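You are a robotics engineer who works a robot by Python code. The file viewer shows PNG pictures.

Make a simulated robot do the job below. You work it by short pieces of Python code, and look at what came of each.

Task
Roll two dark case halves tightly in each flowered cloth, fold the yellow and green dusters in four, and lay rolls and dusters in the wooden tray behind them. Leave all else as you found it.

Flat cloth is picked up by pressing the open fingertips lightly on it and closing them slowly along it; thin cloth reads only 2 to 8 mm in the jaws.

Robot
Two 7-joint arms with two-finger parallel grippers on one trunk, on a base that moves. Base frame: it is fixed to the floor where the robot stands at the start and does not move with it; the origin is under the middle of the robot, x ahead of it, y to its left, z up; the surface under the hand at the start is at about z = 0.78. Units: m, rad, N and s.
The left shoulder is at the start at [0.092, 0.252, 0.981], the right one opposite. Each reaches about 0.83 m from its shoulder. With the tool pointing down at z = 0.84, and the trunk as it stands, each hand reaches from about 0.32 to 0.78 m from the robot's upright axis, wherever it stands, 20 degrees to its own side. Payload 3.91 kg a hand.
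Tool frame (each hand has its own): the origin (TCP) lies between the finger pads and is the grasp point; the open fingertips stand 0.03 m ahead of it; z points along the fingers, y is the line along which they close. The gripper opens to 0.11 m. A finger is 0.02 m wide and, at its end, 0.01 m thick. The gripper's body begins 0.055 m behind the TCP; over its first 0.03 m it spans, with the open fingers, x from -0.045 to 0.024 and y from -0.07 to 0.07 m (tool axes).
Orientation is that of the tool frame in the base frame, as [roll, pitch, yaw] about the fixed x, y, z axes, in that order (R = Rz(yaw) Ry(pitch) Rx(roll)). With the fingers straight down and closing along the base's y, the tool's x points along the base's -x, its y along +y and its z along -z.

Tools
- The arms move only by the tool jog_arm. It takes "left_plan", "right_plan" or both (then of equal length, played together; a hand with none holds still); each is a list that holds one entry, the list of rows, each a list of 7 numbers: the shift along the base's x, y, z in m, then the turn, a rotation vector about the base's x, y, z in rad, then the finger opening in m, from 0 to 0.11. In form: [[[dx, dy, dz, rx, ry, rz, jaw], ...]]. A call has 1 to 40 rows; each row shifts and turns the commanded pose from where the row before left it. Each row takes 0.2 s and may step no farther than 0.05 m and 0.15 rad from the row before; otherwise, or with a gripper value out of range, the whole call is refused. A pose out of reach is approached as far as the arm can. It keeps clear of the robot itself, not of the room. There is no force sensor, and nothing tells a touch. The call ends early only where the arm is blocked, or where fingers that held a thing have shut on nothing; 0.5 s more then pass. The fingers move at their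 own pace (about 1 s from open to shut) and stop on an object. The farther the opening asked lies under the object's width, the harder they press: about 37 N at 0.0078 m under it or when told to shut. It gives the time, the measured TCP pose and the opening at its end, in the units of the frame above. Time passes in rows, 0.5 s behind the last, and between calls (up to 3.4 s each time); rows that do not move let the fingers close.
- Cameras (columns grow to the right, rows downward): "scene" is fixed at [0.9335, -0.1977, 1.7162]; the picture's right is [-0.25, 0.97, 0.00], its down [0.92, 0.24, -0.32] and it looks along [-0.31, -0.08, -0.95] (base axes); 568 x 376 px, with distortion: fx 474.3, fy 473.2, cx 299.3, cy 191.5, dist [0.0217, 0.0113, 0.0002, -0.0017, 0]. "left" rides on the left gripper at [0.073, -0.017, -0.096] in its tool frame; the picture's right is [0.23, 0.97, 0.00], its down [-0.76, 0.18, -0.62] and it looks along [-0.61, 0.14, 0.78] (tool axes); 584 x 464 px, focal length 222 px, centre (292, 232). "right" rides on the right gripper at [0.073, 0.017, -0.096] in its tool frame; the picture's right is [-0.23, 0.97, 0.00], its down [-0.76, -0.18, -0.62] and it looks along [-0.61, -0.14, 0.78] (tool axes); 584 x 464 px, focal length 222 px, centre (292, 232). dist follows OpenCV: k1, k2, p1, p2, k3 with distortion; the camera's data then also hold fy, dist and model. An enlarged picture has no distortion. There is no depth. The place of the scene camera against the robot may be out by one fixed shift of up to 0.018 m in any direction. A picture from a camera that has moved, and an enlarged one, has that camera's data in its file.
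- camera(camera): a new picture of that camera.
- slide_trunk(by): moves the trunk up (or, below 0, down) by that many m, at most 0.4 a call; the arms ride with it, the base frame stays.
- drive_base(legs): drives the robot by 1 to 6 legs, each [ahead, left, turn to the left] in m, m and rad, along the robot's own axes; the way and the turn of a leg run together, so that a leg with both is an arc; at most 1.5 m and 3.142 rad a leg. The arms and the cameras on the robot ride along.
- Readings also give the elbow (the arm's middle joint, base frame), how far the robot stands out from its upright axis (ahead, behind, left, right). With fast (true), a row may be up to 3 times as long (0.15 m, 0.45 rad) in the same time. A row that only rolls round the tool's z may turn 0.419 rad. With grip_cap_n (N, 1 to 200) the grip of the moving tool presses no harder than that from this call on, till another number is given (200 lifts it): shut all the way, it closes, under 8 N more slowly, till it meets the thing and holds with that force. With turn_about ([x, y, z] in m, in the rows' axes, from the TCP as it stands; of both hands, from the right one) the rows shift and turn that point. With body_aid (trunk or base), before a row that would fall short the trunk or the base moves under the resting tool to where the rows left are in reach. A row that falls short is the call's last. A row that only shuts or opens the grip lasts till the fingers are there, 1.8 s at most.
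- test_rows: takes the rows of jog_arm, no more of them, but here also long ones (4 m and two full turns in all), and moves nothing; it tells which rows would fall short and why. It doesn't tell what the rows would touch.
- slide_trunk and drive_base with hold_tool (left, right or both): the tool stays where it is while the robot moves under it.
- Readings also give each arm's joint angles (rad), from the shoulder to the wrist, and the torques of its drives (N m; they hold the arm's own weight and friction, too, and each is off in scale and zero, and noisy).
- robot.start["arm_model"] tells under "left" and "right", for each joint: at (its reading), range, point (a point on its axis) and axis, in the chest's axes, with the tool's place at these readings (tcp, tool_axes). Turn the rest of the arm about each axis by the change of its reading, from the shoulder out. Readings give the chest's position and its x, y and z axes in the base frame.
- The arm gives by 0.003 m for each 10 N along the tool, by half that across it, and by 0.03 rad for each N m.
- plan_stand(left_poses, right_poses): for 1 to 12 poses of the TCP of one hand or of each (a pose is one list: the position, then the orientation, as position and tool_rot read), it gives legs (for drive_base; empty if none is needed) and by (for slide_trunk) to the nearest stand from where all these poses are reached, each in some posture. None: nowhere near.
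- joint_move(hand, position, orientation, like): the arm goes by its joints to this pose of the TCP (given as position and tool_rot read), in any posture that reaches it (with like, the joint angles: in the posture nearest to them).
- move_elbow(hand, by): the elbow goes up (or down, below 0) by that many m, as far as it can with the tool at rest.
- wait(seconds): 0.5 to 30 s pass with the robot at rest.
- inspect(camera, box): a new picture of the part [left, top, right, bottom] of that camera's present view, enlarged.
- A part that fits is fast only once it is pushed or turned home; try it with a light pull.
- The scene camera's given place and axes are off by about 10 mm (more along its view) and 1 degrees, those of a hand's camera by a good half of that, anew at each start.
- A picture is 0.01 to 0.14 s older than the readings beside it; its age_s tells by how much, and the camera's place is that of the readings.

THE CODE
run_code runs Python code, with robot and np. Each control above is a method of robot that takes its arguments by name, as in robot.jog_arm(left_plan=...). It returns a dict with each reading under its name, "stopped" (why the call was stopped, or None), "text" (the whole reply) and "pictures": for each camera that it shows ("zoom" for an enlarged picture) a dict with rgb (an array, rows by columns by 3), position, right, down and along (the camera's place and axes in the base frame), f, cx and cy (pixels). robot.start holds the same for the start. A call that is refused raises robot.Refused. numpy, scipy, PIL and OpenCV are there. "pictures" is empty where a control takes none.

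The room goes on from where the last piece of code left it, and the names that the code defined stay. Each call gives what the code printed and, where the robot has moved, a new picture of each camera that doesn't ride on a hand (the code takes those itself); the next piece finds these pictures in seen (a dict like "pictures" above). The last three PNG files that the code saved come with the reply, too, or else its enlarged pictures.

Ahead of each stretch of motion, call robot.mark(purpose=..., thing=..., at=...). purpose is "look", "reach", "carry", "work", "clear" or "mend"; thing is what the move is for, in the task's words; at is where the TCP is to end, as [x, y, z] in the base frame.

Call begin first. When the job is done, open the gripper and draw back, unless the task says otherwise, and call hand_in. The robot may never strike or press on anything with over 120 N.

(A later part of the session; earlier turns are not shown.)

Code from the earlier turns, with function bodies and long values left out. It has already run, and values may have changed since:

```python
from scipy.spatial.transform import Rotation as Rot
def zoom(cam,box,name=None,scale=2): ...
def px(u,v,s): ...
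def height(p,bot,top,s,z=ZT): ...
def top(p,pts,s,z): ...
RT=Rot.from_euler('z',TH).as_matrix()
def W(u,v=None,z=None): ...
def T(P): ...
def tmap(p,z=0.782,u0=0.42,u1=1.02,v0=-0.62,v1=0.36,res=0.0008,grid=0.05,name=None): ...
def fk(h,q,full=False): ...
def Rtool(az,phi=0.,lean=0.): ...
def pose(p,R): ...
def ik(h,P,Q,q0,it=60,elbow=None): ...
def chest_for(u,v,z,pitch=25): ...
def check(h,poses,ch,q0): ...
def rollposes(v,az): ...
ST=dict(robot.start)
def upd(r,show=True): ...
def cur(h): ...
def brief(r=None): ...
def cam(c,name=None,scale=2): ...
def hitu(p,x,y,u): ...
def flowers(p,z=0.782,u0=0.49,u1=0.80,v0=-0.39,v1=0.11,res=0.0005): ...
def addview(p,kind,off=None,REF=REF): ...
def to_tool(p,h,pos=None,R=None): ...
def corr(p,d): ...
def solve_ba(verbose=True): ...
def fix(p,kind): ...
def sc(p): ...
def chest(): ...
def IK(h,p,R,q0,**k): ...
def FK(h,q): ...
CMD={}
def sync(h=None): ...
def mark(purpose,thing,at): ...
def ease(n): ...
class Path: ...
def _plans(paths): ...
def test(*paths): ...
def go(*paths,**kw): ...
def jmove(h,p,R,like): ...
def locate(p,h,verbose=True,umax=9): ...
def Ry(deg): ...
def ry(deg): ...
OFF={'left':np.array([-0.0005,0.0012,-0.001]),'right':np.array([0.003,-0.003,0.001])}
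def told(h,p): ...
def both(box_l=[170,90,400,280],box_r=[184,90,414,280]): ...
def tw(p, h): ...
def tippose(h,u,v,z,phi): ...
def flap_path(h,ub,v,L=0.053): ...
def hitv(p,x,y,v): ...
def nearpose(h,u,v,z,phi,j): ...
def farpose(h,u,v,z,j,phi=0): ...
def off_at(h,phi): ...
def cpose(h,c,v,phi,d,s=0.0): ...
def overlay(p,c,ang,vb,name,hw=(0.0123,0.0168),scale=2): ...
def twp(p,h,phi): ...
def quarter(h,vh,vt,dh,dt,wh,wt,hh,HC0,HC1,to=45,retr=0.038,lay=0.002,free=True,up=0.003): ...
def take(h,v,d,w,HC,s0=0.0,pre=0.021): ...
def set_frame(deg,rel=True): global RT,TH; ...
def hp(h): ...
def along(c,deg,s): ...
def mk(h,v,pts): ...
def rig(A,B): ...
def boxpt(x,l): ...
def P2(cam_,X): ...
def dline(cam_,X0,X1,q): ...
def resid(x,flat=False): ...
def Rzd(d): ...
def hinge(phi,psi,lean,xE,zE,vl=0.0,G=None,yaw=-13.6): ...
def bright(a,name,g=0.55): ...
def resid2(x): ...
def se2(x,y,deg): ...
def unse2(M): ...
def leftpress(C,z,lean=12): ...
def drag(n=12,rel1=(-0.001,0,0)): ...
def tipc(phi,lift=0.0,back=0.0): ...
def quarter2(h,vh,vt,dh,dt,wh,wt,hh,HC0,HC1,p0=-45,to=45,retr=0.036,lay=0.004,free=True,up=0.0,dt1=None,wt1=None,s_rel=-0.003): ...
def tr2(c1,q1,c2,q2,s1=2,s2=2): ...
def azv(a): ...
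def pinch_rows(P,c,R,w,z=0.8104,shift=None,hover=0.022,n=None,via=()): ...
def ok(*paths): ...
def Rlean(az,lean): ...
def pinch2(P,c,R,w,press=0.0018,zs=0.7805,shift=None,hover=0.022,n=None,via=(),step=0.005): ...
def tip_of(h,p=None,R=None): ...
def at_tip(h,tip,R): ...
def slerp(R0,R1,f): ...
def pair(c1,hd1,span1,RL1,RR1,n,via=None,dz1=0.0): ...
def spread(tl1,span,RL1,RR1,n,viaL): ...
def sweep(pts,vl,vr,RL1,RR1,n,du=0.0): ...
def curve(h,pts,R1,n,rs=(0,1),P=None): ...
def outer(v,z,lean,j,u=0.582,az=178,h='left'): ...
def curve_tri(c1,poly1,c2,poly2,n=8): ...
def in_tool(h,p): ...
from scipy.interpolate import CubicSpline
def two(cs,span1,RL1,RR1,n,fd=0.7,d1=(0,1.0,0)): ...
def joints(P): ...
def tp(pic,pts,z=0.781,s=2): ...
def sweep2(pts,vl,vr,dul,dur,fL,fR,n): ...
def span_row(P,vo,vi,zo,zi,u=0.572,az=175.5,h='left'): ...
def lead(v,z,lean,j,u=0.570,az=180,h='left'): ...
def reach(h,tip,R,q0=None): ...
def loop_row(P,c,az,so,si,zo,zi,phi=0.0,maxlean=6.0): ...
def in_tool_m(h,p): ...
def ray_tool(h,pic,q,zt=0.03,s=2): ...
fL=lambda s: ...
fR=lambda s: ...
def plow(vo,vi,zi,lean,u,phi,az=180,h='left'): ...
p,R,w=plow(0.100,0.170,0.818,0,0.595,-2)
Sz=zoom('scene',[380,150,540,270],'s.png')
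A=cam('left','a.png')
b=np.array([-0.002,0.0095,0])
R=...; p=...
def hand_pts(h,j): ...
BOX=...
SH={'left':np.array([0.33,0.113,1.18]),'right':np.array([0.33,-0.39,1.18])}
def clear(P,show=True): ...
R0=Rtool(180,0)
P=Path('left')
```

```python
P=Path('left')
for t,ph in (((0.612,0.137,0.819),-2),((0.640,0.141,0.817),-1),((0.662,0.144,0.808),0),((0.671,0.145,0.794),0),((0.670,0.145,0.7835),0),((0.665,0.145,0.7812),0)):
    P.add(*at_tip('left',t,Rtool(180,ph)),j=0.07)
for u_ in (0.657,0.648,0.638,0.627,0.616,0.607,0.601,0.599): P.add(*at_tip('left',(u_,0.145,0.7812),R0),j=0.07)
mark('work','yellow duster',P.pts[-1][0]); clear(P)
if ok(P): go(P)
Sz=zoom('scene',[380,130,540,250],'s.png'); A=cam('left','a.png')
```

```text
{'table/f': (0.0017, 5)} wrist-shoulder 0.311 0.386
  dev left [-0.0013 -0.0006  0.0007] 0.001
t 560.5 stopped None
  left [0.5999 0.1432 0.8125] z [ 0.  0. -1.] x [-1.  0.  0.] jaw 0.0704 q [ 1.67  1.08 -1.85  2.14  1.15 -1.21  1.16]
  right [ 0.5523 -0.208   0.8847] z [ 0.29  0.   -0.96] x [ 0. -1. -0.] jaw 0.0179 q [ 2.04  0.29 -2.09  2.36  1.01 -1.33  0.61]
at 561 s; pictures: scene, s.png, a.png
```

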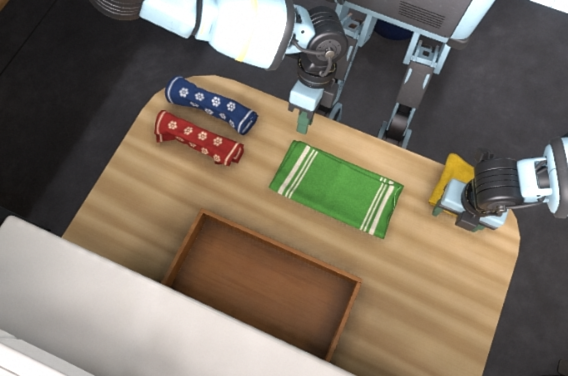

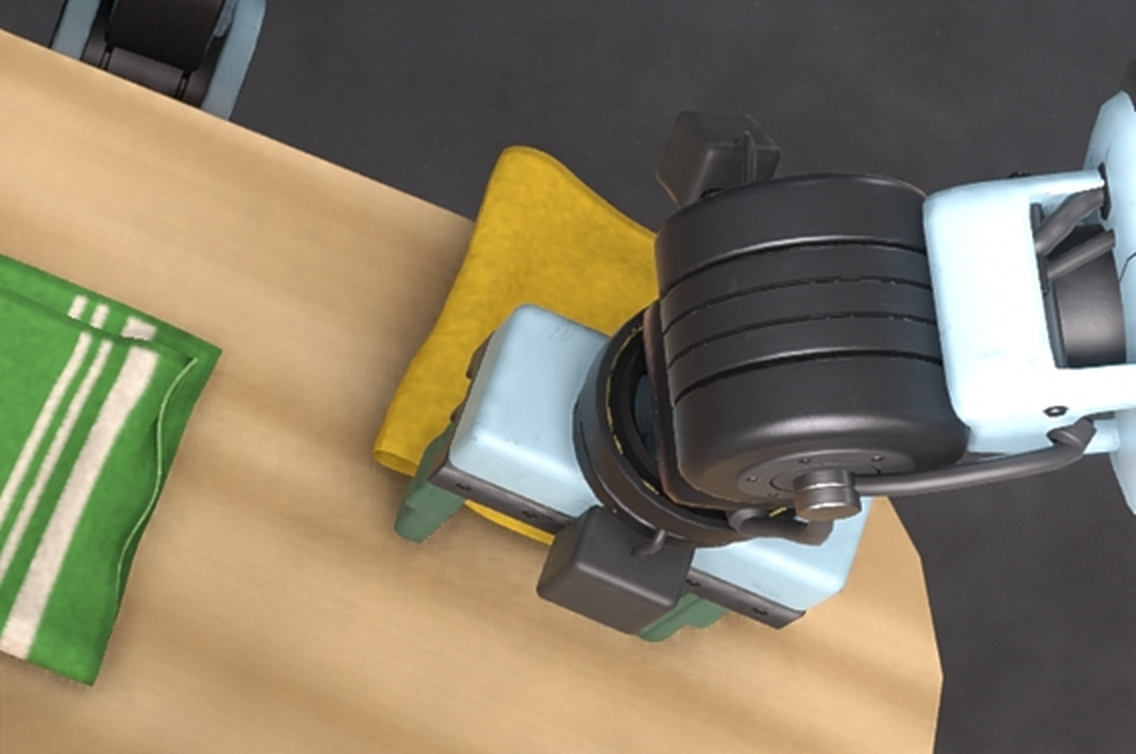

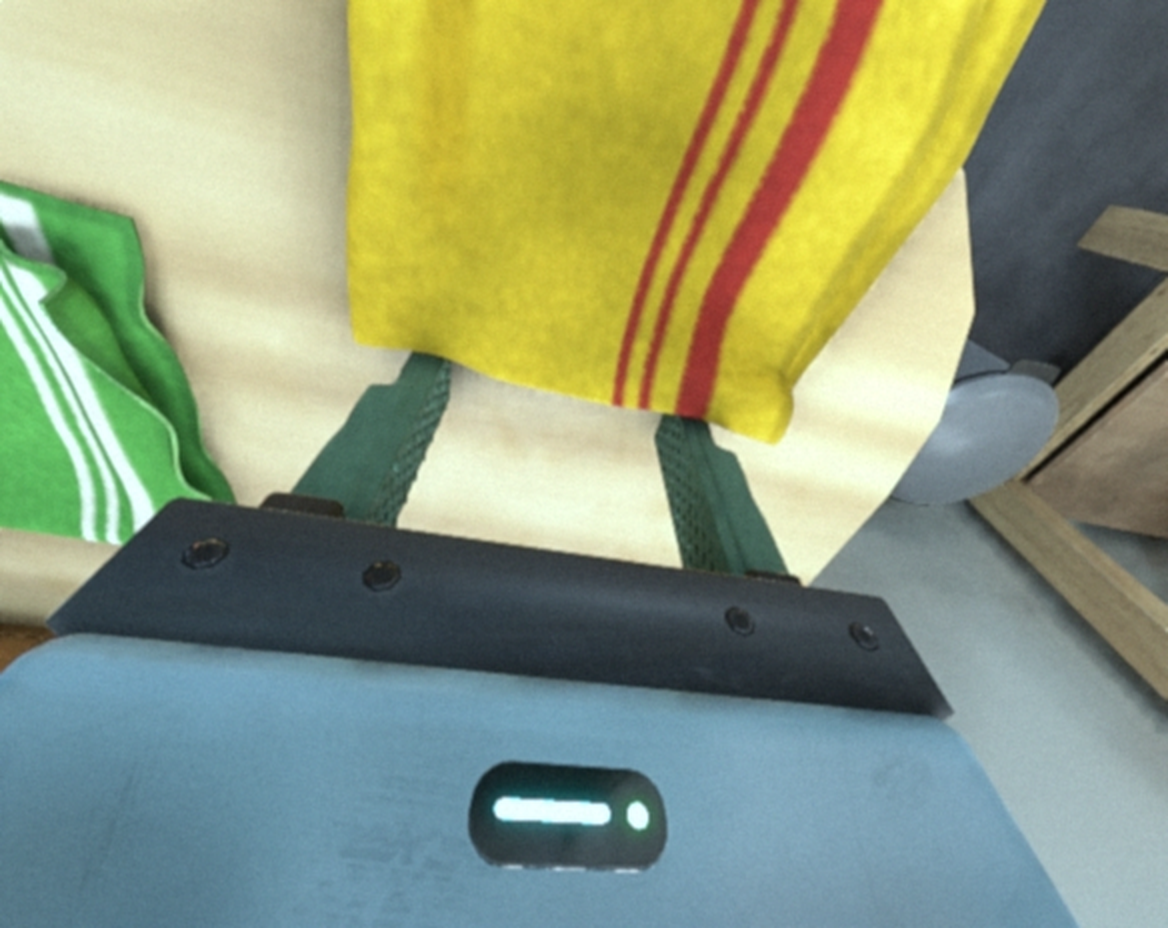

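```python
from scipy.spatial.transform import RotationSpline
def flow(h,tips,Rs,n,js=None,P=None,tk=None):
    """smooth path of the fingertips and the orientation through key poses"""
    P=Path(h) if P is None else P
    X=np.array([tip_of(h,P.p,P.R)]+[np.array(t,float) for t in tips]); RR=Rot.from_matrix(np.array([P.R]+list(Rs)))
    d=np.maximum(np.linalg.norm(np.diff(X,axis=0),axis=1)/0.03,(RR[1:]*RR[:-1].inv()).magnitude()/0.13) if tk is None else np.array(tk,float)
    s=np.r_[0,np.cumsum(d)]; s/=s[-1]; cs=CubicSpline(s,X,bc_type='natural'); rs=RotationSpline(s,RR)
    j0=P.pts[-1][2] if P.pts else CMD[h][2]
    jj=[j0]+list(js) if js is not None else [j0]*len(s)
    for k in range(1,n+1):
        x=k/n; f=0.35*(0.5-0.5*np.cos(np.pi*x))+0.65*x
        P.add(*at_tip(h,cs(f),rs(f).as_matrix()),j=float(np.interp(f,s,jj)))
    return P
Rl=Rtool(90,-90); print(np.round(RT.T@Rl,2))
Rm=slerp(R0,Rl,0.5); print(np.round(RT.T@Rm,2))
P=flow('left',[(0.604,0.150,0.803),(0.55,0.20,0.845),(0.465,0.19,0.825),(0.432,0.142,0.784)],[slerp(R0,Rl,0.06),slerp(R0,Rl,0.38),slerp(R0,Rl,0.75),Rl],22,js=[0.07,0.06,0.05,0.044])
clear(P); print(ok(P))
for a,b in list(zip(P.pts,joints(P)))[::2]: print(np.round(tip_of('left',a[0],a[1]),3),np.round(a[0]-(RT.T@a[1])[:,2]*0.19,3),b[0])
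```

```text
[[-0.  0.  1.]
 [ 1. -0. -0.]
 [ 0.  1. -0.]]
[[-0.67  0.33  0.67]
 [ 0.67  0.67  0.33]
 [-0.33  0.67 -0.67]]
{'table/f': (0.0114, 0)} wrist-shoulder 0.19 0.413
left hand would fall short: row 7, 8, 9, 10, 11, 12, 13, 14, 15, 16, 17, 18 (row 7: joint 4 at its end (1 is at the shoulder); short by 0.008 m and 0.052 rad; another posture of the arm reaches the last pose; with body_aid the robot looks for a place from which the rows are in reach)
False
[0.602 0.147 0.793] [0.596 0.138 1.013] [ 1.37  1.1  -1.48  2.18  1.06 -1.39  1.09]
[0.604 0.155 0.816] [0.577 0.128 1.033] [ 1.42  1.12 -1.5   2.28  0.95 -1.47  1.08]
[0.595 0.169 0.833] [0.542 0.125 1.042] [ 1.4   1.16 -1.52  2.4   0.78 -1.55  1.06]
[0.574 0.186 0.842] [0.492 0.126 1.037] [ 1.23  1.23 -1.46  2.51  0.51 -1.63  1.  ]
[0.547 0.201 0.845] [0.433 0.131 1.019] [ 0.8   1.29 -1.24  2.51  0.11 -1.68  0.87]
[0.519 0.208 0.844] [0.374 0.133 0.991] [ 0.04  1.24 -0.75  2.51 -0.4  -1.61  0.65]
[0.493 0.205 0.839] [0.322 0.134 0.955] [-0.45  1.05 -0.49  2.51 -0.86 -1.38  0.48]
[0.472 0.195 0.829] [0.28  0.135 0.915] [-0.43  1.07 -0.7   2.47 -1.22 -1.38  0.58]
[0.456 0.18  0.817] [0.249 0.136 0.872] [-0.4   1.03 -0.81  2.32 -1.49 -1.37  0.62]
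[0.444 0.164 0.803] [0.23  0.137 0.833] [-0.36  0.98 -0.88  2.16 -1.7  -1.36  0.65]
[0.436 0.149 0.79 ] [0.218 0.139 0.799] [-0.3   0.93 -0.94  2.03 -1.85 -1.38  0.67]
at 561 s; pictures: scene
```

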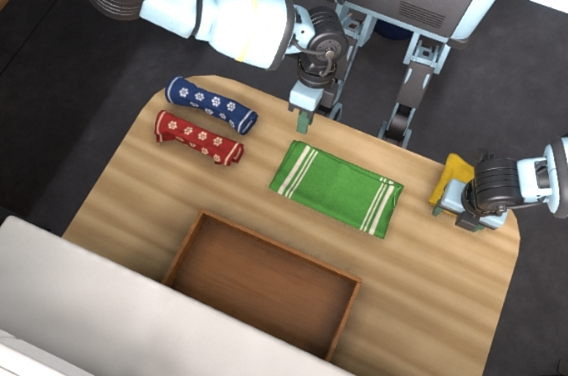

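```python
def swing(R,zt):
    """turn R the least so that the tool's z points along zt (table frame)"""
    z=(RT.T@R)[:,2]; zt=np.array(zt,float); zt/=np.linalg.norm(zt); ax=np.cross(z,zt); s=np.linalg.norm(ax)
    return RT@Rot.from_rotvec(ax/s*np.arctan2(s,z@zt)).as_matrix()@RT.T@R if s>1e-9 else R
Ra=swing(slerp(R0,Rl,0.40),(0.50,-0.36,-0.78)); Rb=swing(slerp(R0,Rl,0.76),(0.86,-0.26,-0.43))
P=flow('left',[(0.604,0.150,0.803),(0.555,0.185,0.830),(0.468,0.18,0.820),(0.432,0.142,0.784)],[swing(slerp(R0,Rl,0.05),(0.05,-0.05,-1)),Ra,Rb,Rl],23,js=[0.07,0.055,0.048,0.044])
clear(P); print(ok(P))
for a,b in list(zip(P.pts,joints(P)))[::2]:
    X,nf=hand_pts('left',a[2]); X=X@(RT.T@a[1]).T+a[0]+OFF['left']; m=(X[:,0]>0.455)&(X[:,1]<0.23)
    print(np.round(tip_of('left',a[0],a[1]),3),np.round(a[0]-(RT.T@a[1])[:,2]*0.19,3),b[0],round(X[m,2].min(),3) if m.any() else None)
```

```text
{'table/f': (0.017, 0)} wrist-shoulder 0.259 0.413
True
[0.603 0.149 0.798] [0.597 0.156 1.019] [ 1.34  1.15 -1.42  2.18  1.11 -1.32  1.01] 0.797
[0.606 0.158 0.827] [0.58  0.184 1.044] [ 1.22  1.27 -1.24  2.26  1.12 -1.23  0.83] 0.821
[0.6   0.167 0.841] [0.547 0.214 1.049] [ 1.01  1.41 -1.07  2.34  1.09 -1.02  0.65] 0.832
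[0.582 0.177 0.839] [0.502 0.242 1.033] [ 0.75  1.58 -0.98  2.4   0.91 -0.68  0.54] 0.831
[0.557 0.184 0.831] [0.451 0.262 1.005] [ 0.56  1.71 -1.05  2.42  0.29 -0.37  0.83] 0.823
[0.53  0.189 0.826] [0.4   0.272 0.981] [ 0.53  1.75 -1.25  2.43 -0.7  -0.39  1.42] 0.811
[0.504 0.19  0.825] [0.352 0.269 0.96 ] [ 0.24  1.75 -1.19  2.44 -1.17 -0.67  1.5 ] 0.803
[0.481 0.186 0.824] [0.307 0.253 0.937] [ 0.04  1.65 -1.17  2.42 -1.34 -0.94  1.27] 0.796
[0.463 0.177 0.817] [0.269 0.227 0.904] [-0.07  1.49 -1.17  2.36 -1.47 -1.14  1.01] 0.834
[0.45  0.165 0.807] [0.242 0.194 0.864] [-0.18  1.28 -1.1   2.25 -1.61 -1.27  0.82] 0.826
[0.44  0.153 0.795] [0.224 0.164 0.822] [-0.26  1.07 -1.02  2.11 -1.77 -1.33  0.72] None
[0.432 0.142 0.784] [0.214 0.141 0.785] [-0.27  0.92 -0.98  1.97 -1.91 -1.39  0.67] None
at 561 s; pictures: scene
```

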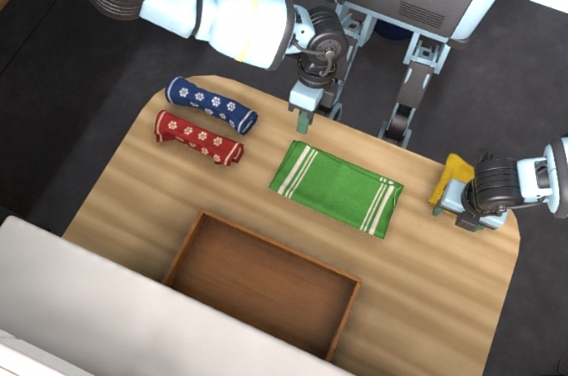

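```python
Rb=swing(slerp(R0,Rl,0.76),(0.86,-0.29,-0.43))
P=flow('left',[(0.603,0.150,0.800),(0.552,0.192,0.834),(0.452,0.185,0.830),(0.430,0.142,0.782)],[swing(slerp(R0,Rl,0.05),(0.05,-0.05,-1)),Ra,Rb,Rl],23,js=[0.07,0.045,0.04,0.046])
clear(P)
lo=[]
for a in P.pts:
    X,nf=hand_pts('left',a[2]); X=X@(RT.T@a[1]).T+a[0]+OFF['left']; m=(X[:,0]>0.45)&(X[:,1]<0.23)
    lo.append(round(float(X[m,2].min()),3) if m.any() else None)
print(lo)
mark('reach','yellow duster',P.pts[-1][0])
if min(x for x in lo[2:] if x)>0.802 and ok(P): go(P)
Sz=zoom('scene',[380,100,560,240],'s.png'); A=cam('left','a.png')
```

```text
{'table/f': (0.0152, 0)} wrist-shoulder 0.26 0.415
[0.795, 0.807, 0.817, 0.824, 0.829, 0.831, 0.831, 0.83, 0.827, 0.822, 0.819, 0.817, 0.815, 0.812, 0.815, 0.843, 0.84, 0.836, None, None, None, None, None]
  dev left [-0.0018 -0.0008  0.0014] 0.005
t 566.5 stopped None
  left [0.4005 0.1401 0.784 ] z [ 1.  0. -0.] x [-0.  1. -0.] jaw 0.0454 q [ 0.53  0.96 -2.    1.96 -1.61 -1.9   0.58]
  right [ 0.5522 -0.208   0.8847] z [ 0.29  0.   -0.96] x [ 0. -1. -0.] jaw 0.0179 q [ 2.05  0.29 -2.09  2.36  1.01 -1.33  0.61]
at 567 s; pictures: scene, s.png, a.png
```

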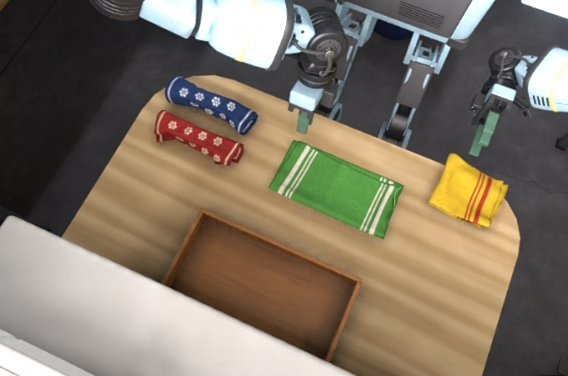

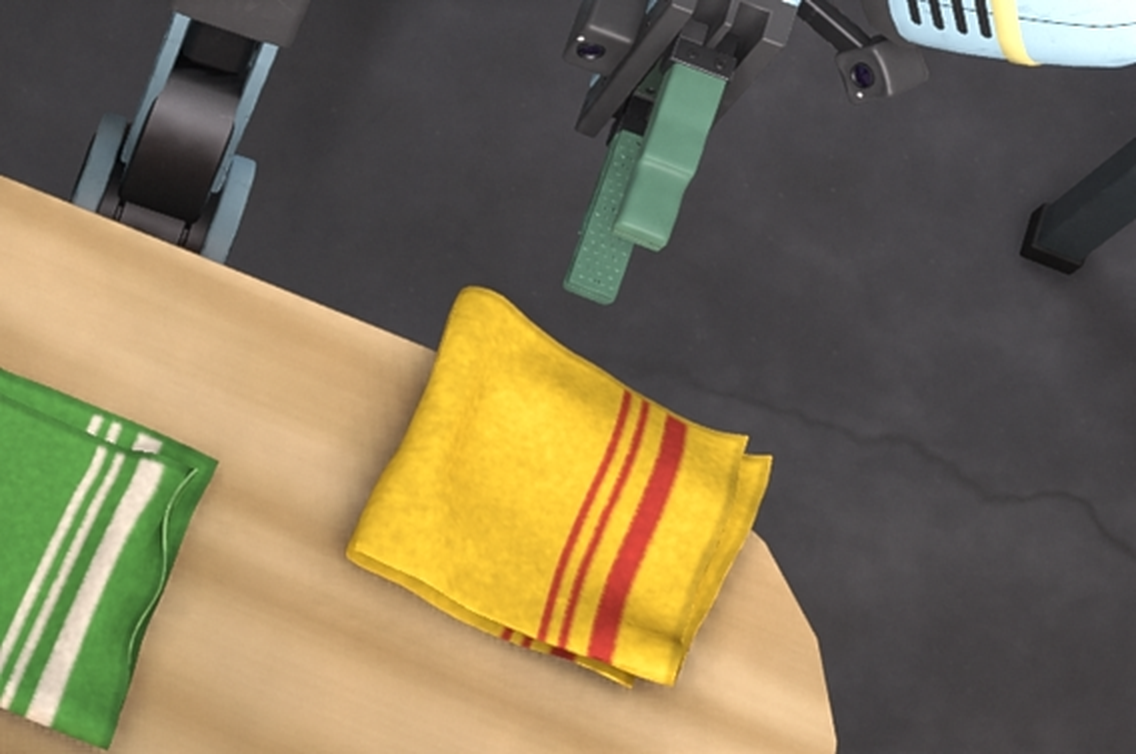

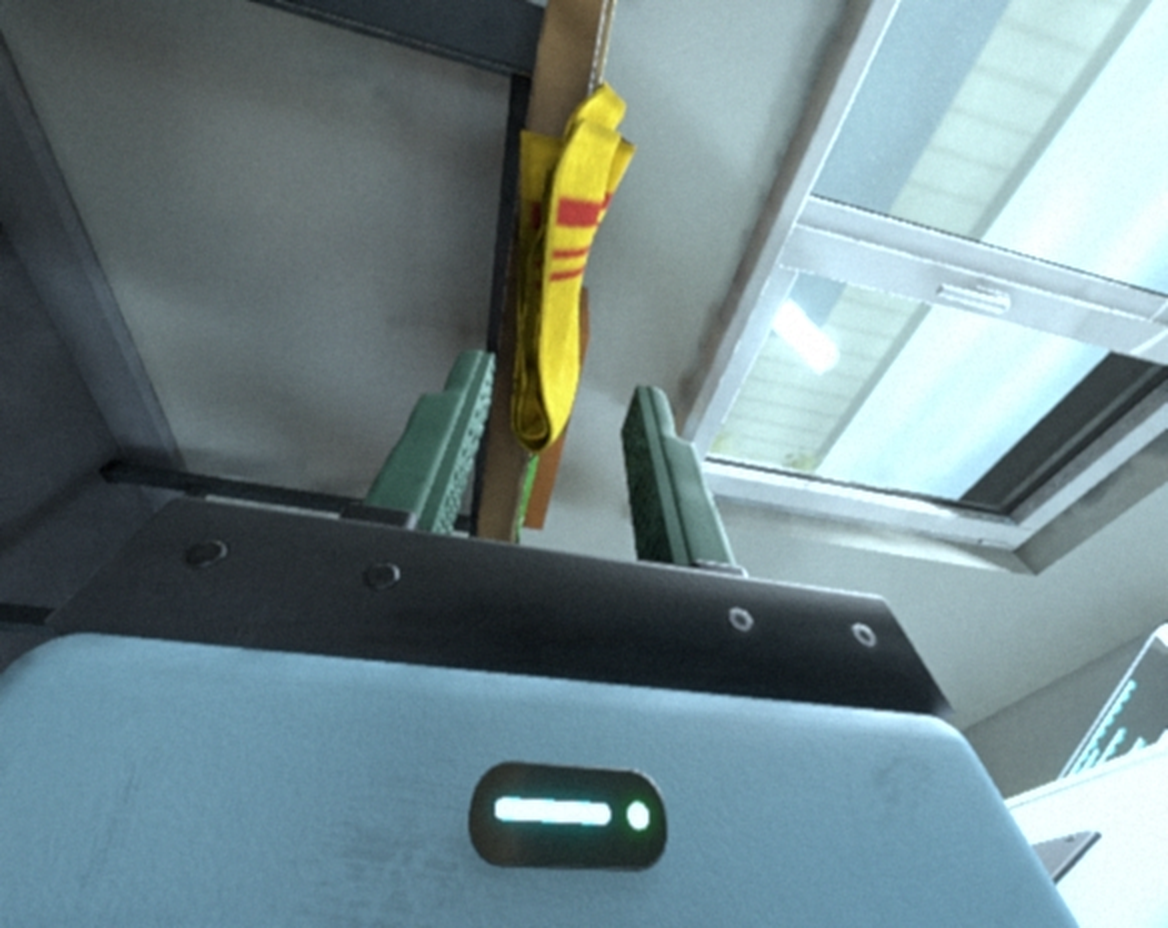

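```python
Az=zoom('left',[210,30,370,240],'a.png'); bright(Az,'a.png',0.7)
Sz=zoom('scene',[420,110,530,230],'s.png')
```

```text
at 567 s; pictures: a.png, s.png
```

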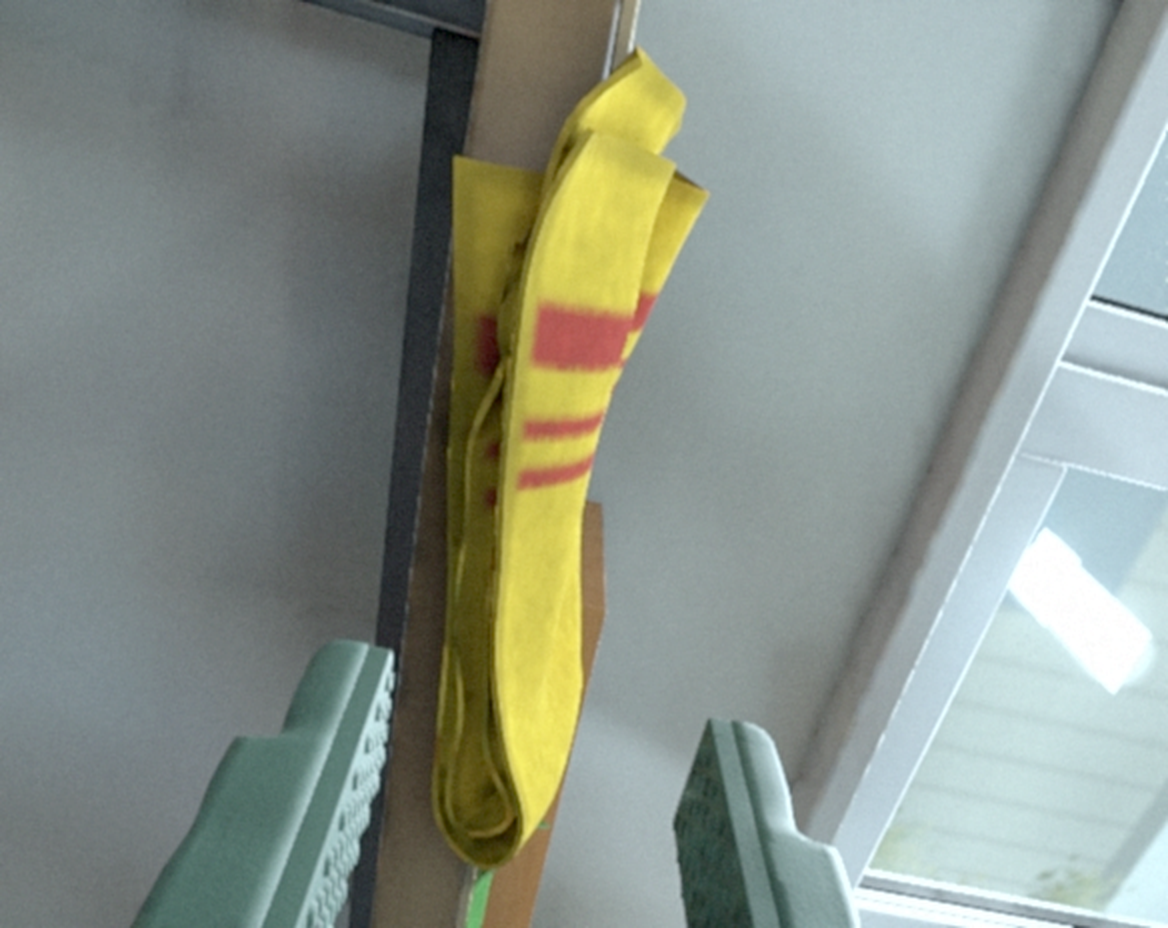

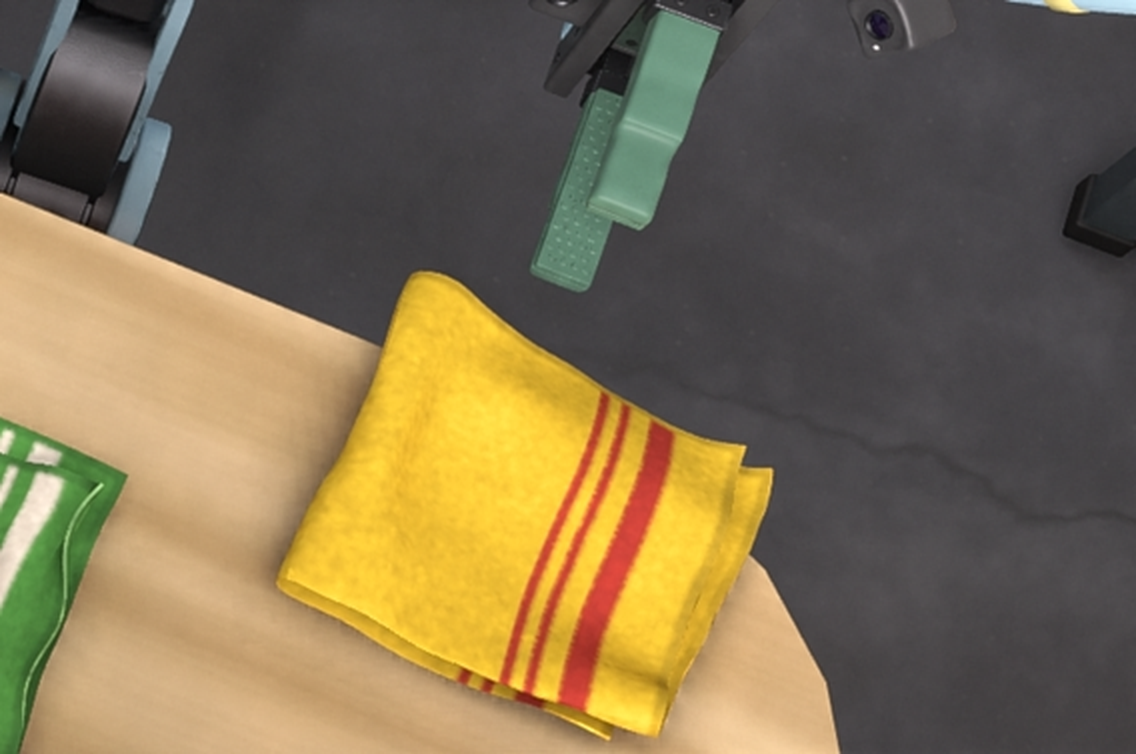

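```python
print('tips',tip_of('left'),cur('left')[0])
print('low finger',tr2(Az,(393,652),Sz,(585,292)),'up finger',tr2(Az,(710,720),Sz,(640,228)))
print('stripes',tr2(Az,(518,481),Sz,(604,393)),tr2(Az,(525,430),Sz,(626,405)),'corner',tr2(Az,(597,133),Sz,(744,445)))
print('fold end',tr2(Az,(520,840),Sz,(425,272)))
print('table edge scene',tp(Sz,[(0,195),(378,345),(755,558)],0.7795))
def at_u(pic,q,u,s=2):
    d=np.array(pic['along'])+np.array(pic['right'])*(q[0]/s-pic['cx'])/pic['f']+np.array(pic['down'])*(q[1]/s-pic['cy'])/pic['f']
    o=np.array(T(pic['position'])); d=np.array(T(d)); return np.round(o+d*(u-o[0])/d[0],4)
print('finger',at_u(Az,(393,652),0.4305),at_u(Az,(710,720),0.4305))
for q in ((455,157),(452,350),(448,500),(443,650),(436,780)): print('L4',q,at_u(Az,q,0.468),at_u(Az,q,0.476))
print('table top edge',at_u(Az,(608,40),0.525),at_u(Az,(467,890),0.492),'bottom',at_u(Az,(420,520),0.492),at_u(Az,(372,900),0.492))
```

```text
tips [0.43  0.142 0.782] [0.4005 0.1401 0.784 ]
low finger (array([0.4232, 0.1531, 0.7543]), [0.0013, 0.0013]) up finger (array([0.4165, 0.1555, 0.7958]), [0.0021, 0.0021])
stripes (array([0.4623, 0.1673, 0.7657]), [0.0005, 0.0005]) (array([0.4632, 0.1751, 0.7655]), [0.0, 0.0]) corner (array([0.4624, 0.2135, 0.7682]), [0.0017, 0.0017])
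fold end (array([0.4557, 0.0993, 0.7794]), [0.0057, 0.0057])
table edge scene [[ 0.4845 -0.0479  0.7795]
 [ 0.484   0.0889  0.7795]
 [ 0.505   0.2269  0.7795]]
finger [0.4305 0.1508 0.7535] [0.4305 0.1509 0.799 ]
L4 (455, 157) [0.468  0.2049 0.75  ] [0.476  0.2045 0.7492]
L4 (452, 350) [0.468  0.1821 0.7529] [0.476  0.1806 0.7522]
L4 (448, 500) [0.468  0.1606 0.7554] [0.476  0.1581 0.7548]
L4 (443, 650) [0.468  0.1348 0.7581] [0.476  0.131  0.7577]
L4 (436, 780) [0.468  0.1076 0.7605] [0.476  0.1025 0.7602]
table top edge [0.525  0.2239 0.7671] [0.492  0.0628 0.771 ] bottom [0.492  0.1482 0.749 ] [0.492  0.0543 0.7488]
at 567 s; pictures: none, as the robot has not moved
```

```python
P=Path('left')
for t in ((0.439,0.140,0.778),(0.453,0.138,0.776),(0.467,0.137,0.776),(0.478,0.137,0.776),(0.482,0.137,0.776)): P.add(*at_tip('left',t,Rl),j=0.046)
mark('reach','yellow duster',P.pts[-1][0])
if ok(P): go(P)
print(tip_of('left'))
Az=zoom('left',[200,60,380,280],'a.png'); bright(Az,'a.png',0.7)
Sz=zoom('scene',[420,110,530,230],'s.png')
```

```text
dev left [-0.0019 -0.0007  0.0011] 0.007
t 568.0 stopped None
  left [0.4524 0.1352 0.7777] z [ 1.    0.   -0.01] x [-0.  1. -0.] jaw 0.0454 q [ 0.5   0.98 -1.8   1.97 -1.56 -1.72  0.59]
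  right [ 0.5522 -0.208   0.8846] z [ 0.29  0.   -0.96] x [ 0. -1. -0.] jaw 0.0179 q [ 2.05  0.29 -2.09  2.36  1.01 -1.33  0.61]
[0.482 0.137 0.776]
at 568 s; pictures: scene, a.png, s.png
```

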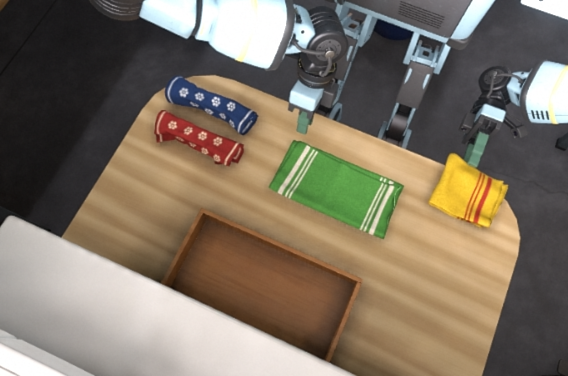

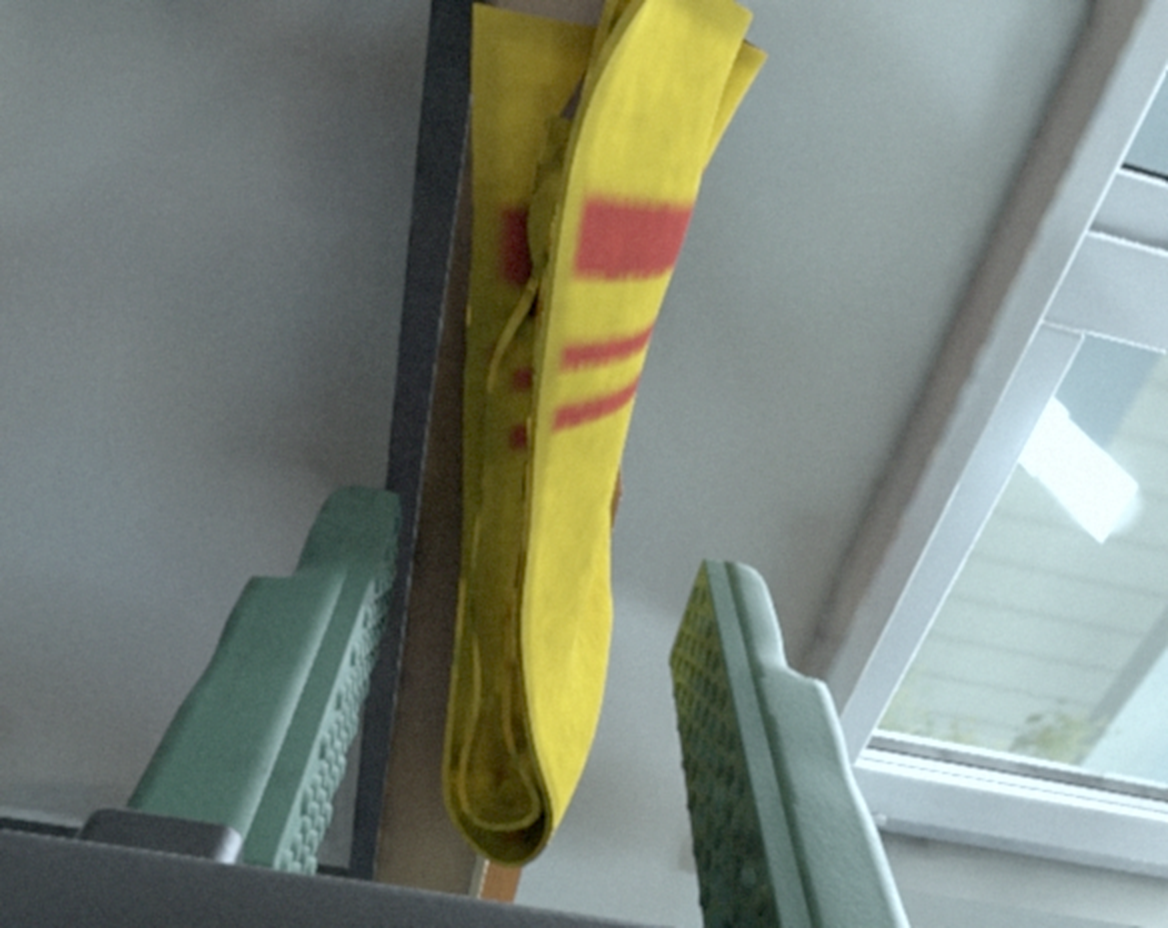

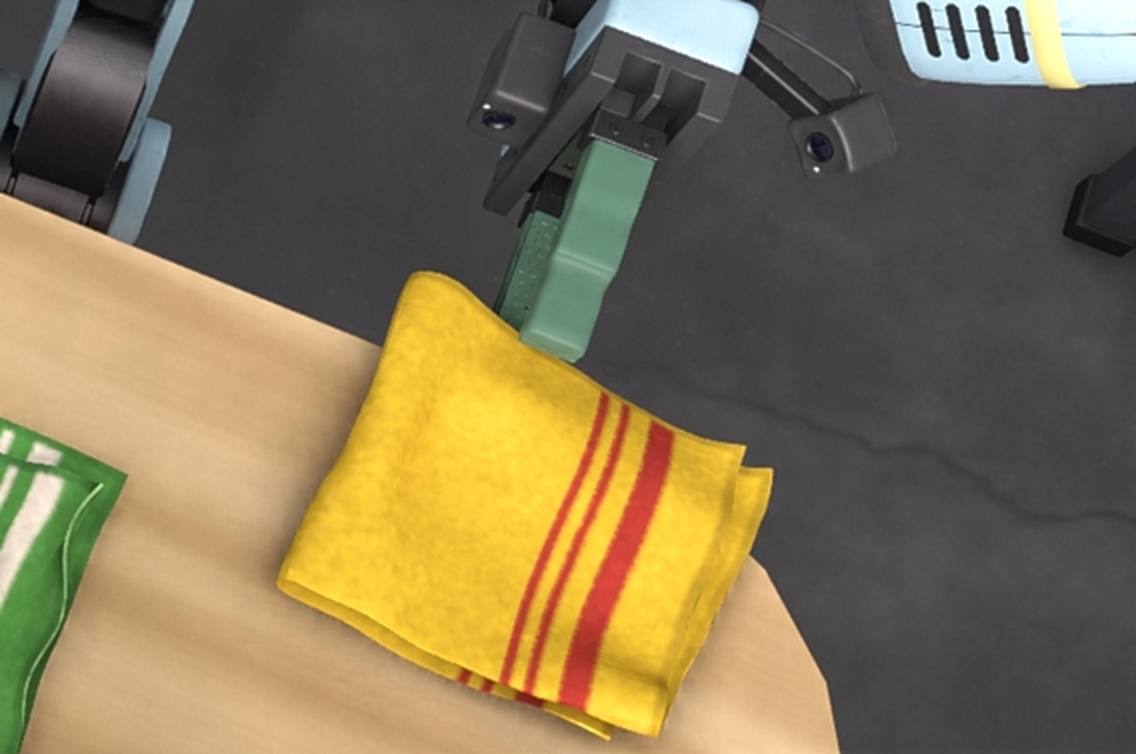

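```python
print('upper pad tip',tp(Sz,[(522,342),(578,362)],0.7995),'table edge',tp(Sz,[(0,195),(378,345)],0.7795))
print('top layer edge',tp(Sz,[(510,325),(585,378)],0.777))
print('stripes',tr2(Az,(555,421),Sz,(604,393)),tr2(Az,(563,358),Sz,(626,405)),'finger',tr2(Az,(707,561),Sz,(578,362)))
for q in ((466,400),(461,560),(455,650),(445,780)): print('L4',q,at_u(Az,q,0.468),at_u(Az,q,0.476))
print(at_u(Az,(398,495),0.4824))
```

```text
upper pad tip [[0.4734 0.1294 0.7995]
 [0.4726 0.1485 0.7995]] table edge [[ 0.4845 -0.0479  0.7795]
 [ 0.484   0.0889  0.7795]]
top layer edge [[0.4573 0.1278 0.777 ]
 [0.4655 0.157  0.777 ]]
stripes (array([0.4624, 0.1678, 0.7655]), [0.001, 0.001]) (array([0.463 , 0.1755, 0.7649]), [0.0003, 0.0003]) finger (array([0.4681, 0.1516, 0.7896]), [0.0012, 0.0012])
L4 (466, 400) [0.468  0.1668 0.755 ] [0.476  0.1638 0.7545]
L4 (461, 560) [0.468  0.1454 0.7575] [0.476  0.141  0.7573]
L4 (455, 650) [0.468  0.131  0.7588] [0.476  0.1255 0.7586]
L4 (445, 780) [0.468  0.1059 0.7608] [0.476  0.0986 0.7607]
[0.4824 0.1457 0.7467]
at 568 s; pictures: none, as the robot has not moved
```

```python
P=Path('left')
P.add(*at_tip('left',(0.489,0.137,0.777),Rl),j=0.046)
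for z_,j_ in ((0.779,0.04),(0.781,0.032),(0.7825,0.024),(0.7835,0.016)): P.add(*at_tip('left',(0.489,0.137,z_),Rl),j=j_)
P.jaw(0.0); P.hold(1)
mark('reach','yellow duster',P.pts[-1][0])
if ok(P): go(P,grip_cap_n=25)
Az=zoom('left',[200,60,380,280],'a.png'); bright(Az,'a.png',0.7)
Sz=zoom('scene',[420,110,530,230],'s.png')
```

```text
dev left [-0.0022 -0.0007  0.001 ] 0.004
t 570.6 stopped None
  left [0.4591 0.1352 0.7851] z [ 1.  0. -0.] x [-0.  1.  0.] jaw 0.0043 q [ 0.51  0.99 -1.79  2.   -1.55 -1.71  0.57]
  right [ 0.5522 -0.208   0.8847] z [ 0.29  0.   -0.96] x [ 0. -1. -0.] jaw 0.0179 q [ 2.05  0.29 -2.09  2.36  1.01 -1.33  0.61]
at 571 s; pictures: scene, a.png, s.png
```

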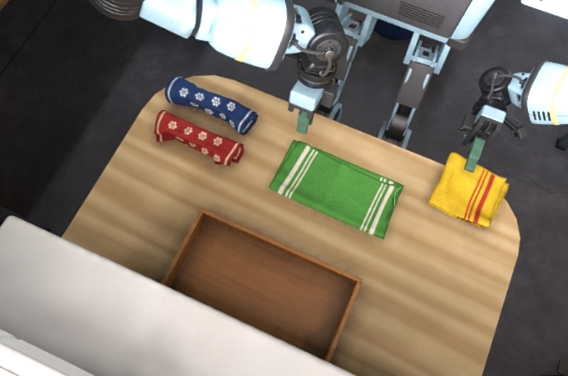

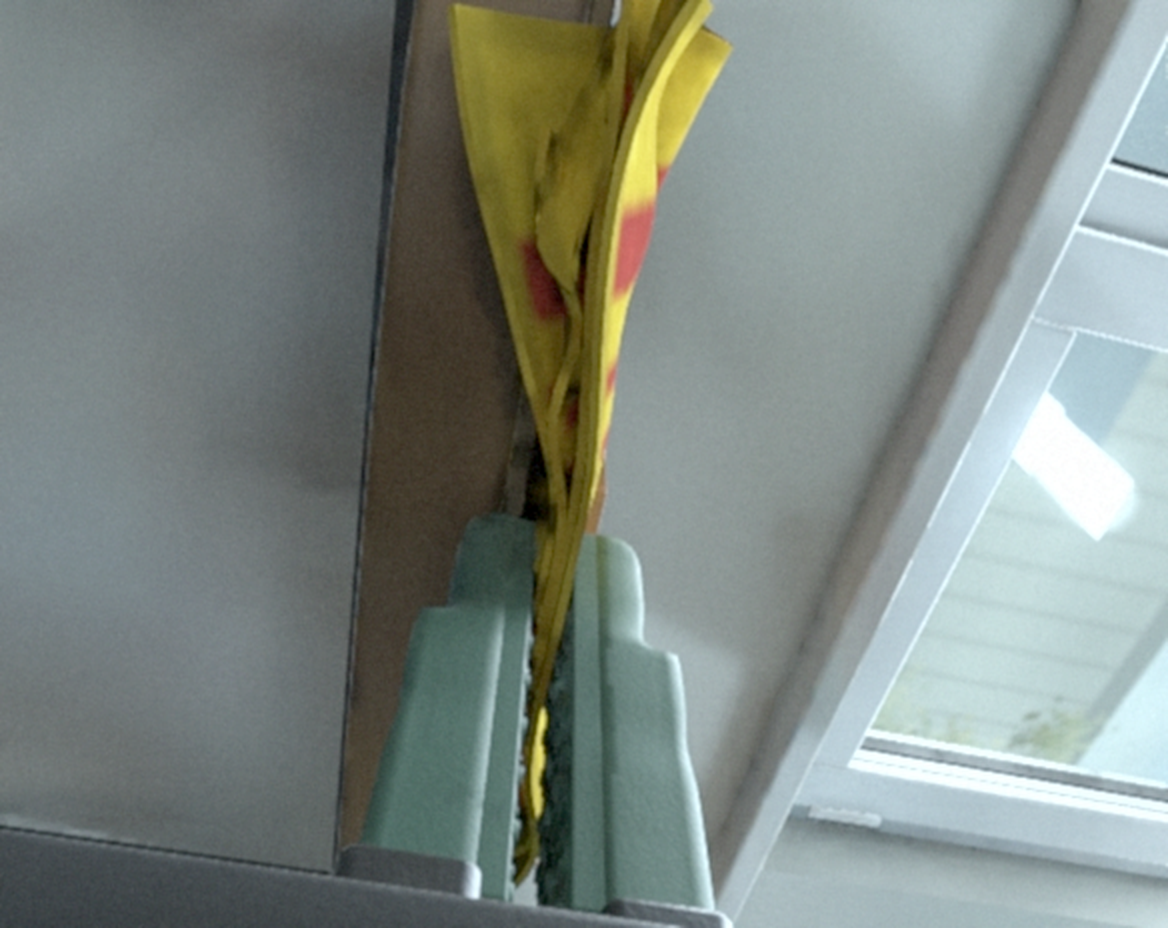

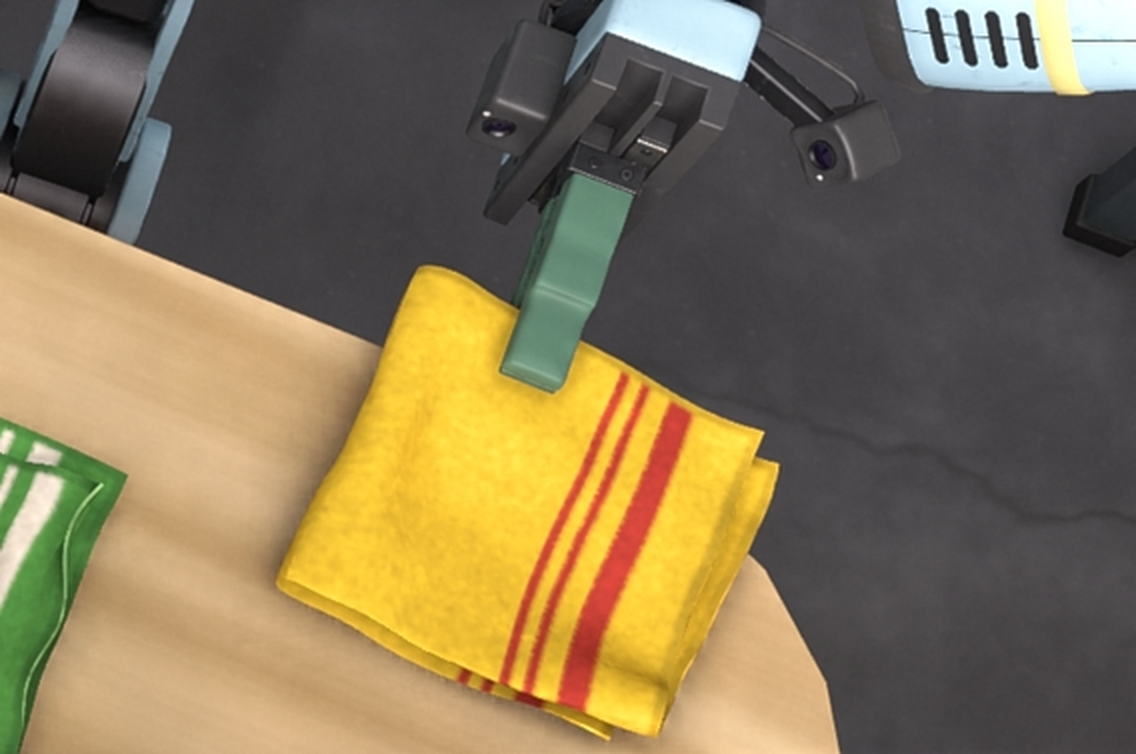

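```python
keys=[((0.497,0.145,0.835),-89,-2),((0.545,0.175,0.905),-88,-12),((0.665,0.15,0.94),-81,-22),((0.80,0.025,0.958),-66,-13),((0.895,-0.068,0.948),-54,-3),((0.922,-0.085,0.912),-48,0)]
P=flow('left',[k[0] for k in keys],[Rzd(k[2])@Rtool(90,k[1]) for k in keys],30)
print([a[2] for a in P.pts[:2]]); clear(P); print(ok(P))
for a,b in list(zip(P.pts,joints(P)))[::3]: print(np.round(tip_of('left',a[0],a[1]),3),np.round(a[0]-(RT.T@a[1])[:,2]*0.19,3),b[0])
```

```text
[0.0, 0.0]
{'table/f': (0.0103, 0)} wrist-shoulder 0.272 0.49
True
[0.49  0.138 0.798] [0.273 0.139 0.8  ] [-0.12  0.97 -1.01  2.06 -1.76 -1.32  0.59]
[0.501 0.149 0.846] [0.283 0.158 0.851] [-0.21  1.11 -0.9   2.24 -1.7  -1.27  0.54]
[0.532 0.171 0.894] [0.318 0.207 0.901] [-0.11  1.4  -0.94  2.37 -1.6  -1.26  0.64]
[0.591 0.176 0.926] [0.384 0.241 0.942] [ 0.13  1.59 -0.94  2.41 -1.45 -1.06  0.77]
[0.663 0.151 0.94 ] [0.463 0.231 0.974] [ 0.3   1.51 -0.76  2.38 -1.12 -0.69  0.6 ]
[0.724 0.108 0.947] [0.527 0.182 1.004] [ 0.6   1.24 -0.77  2.35 -0.35 -0.62 -0.13]
[0.775 0.054 0.954] [0.58  0.109 1.033] [ 0.87  0.93 -0.86  2.27  0.02 -0.94 -0.52]
[ 0.825 -0.002  0.963] [0.634 0.031 1.062] [ 1.08  0.63 -0.93  2.09  0.1  -1.23 -0.61]
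[ 0.871 -0.049  0.962] [ 0.688 -0.032  1.079] [ 1.34  0.46 -1.11  1.84  0.18 -1.33 -0.5 ]
[ 0.906 -0.075  0.936] [ 0.735 -0.071  1.073] [ 1.5   0.34 -1.26  1.58  0.32 -1.3  -0.4 ]
at 571 s; pictures: scene
```

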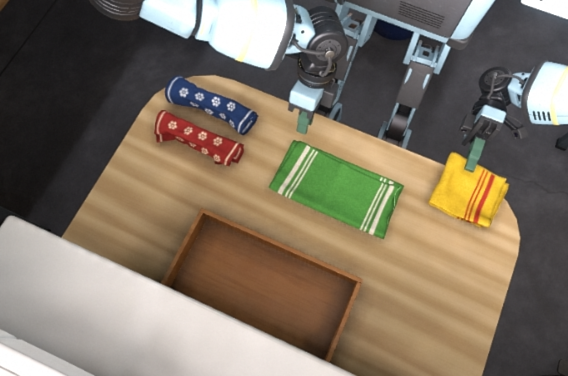

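```python
keys=[((0.497,0.145,0.835),-89,-2),((0.545,0.175,0.905),-88,-12),((0.665,0.15,0.94),-81,-22),((0.80,0.025,0.956),-66,-13),((0.885,-0.066,0.950),-55,-3),((0.915,-0.087,0.928),-49,0)]
P=flow('left',[k[0] for k in keys],[Rzd(k[2])@Rtool(90,k[1]) for k in keys],30)
mark('carry','yellow duster',P.pts[-1][0])
if ok(P): go(P)
Sz=zoom('scene',[220,220,400,370],'s.png'); A=cam('left','a.png')
```

```text
dev left [-0.0016 -0.0002  0.0015] 0.005
t 577.1 stopped None
  left [ 0.893  -0.0883  0.9498] z [ 0.76 -0.   -0.65] x [0. 1. 0.] jaw 0.0043 q [ 1.59  0.3  -1.37  1.48  0.41 -1.29 -0.33]
  right [ 0.5523 -0.208   0.8847] z [ 0.29  0.   -0.96] x [ 0. -1. -0.] jaw 0.0179 q [ 2.05  0.29 -2.09  2.36  1.01 -1.33  0.61]
at 577 s; pictures: scene, s.png, a.png
```

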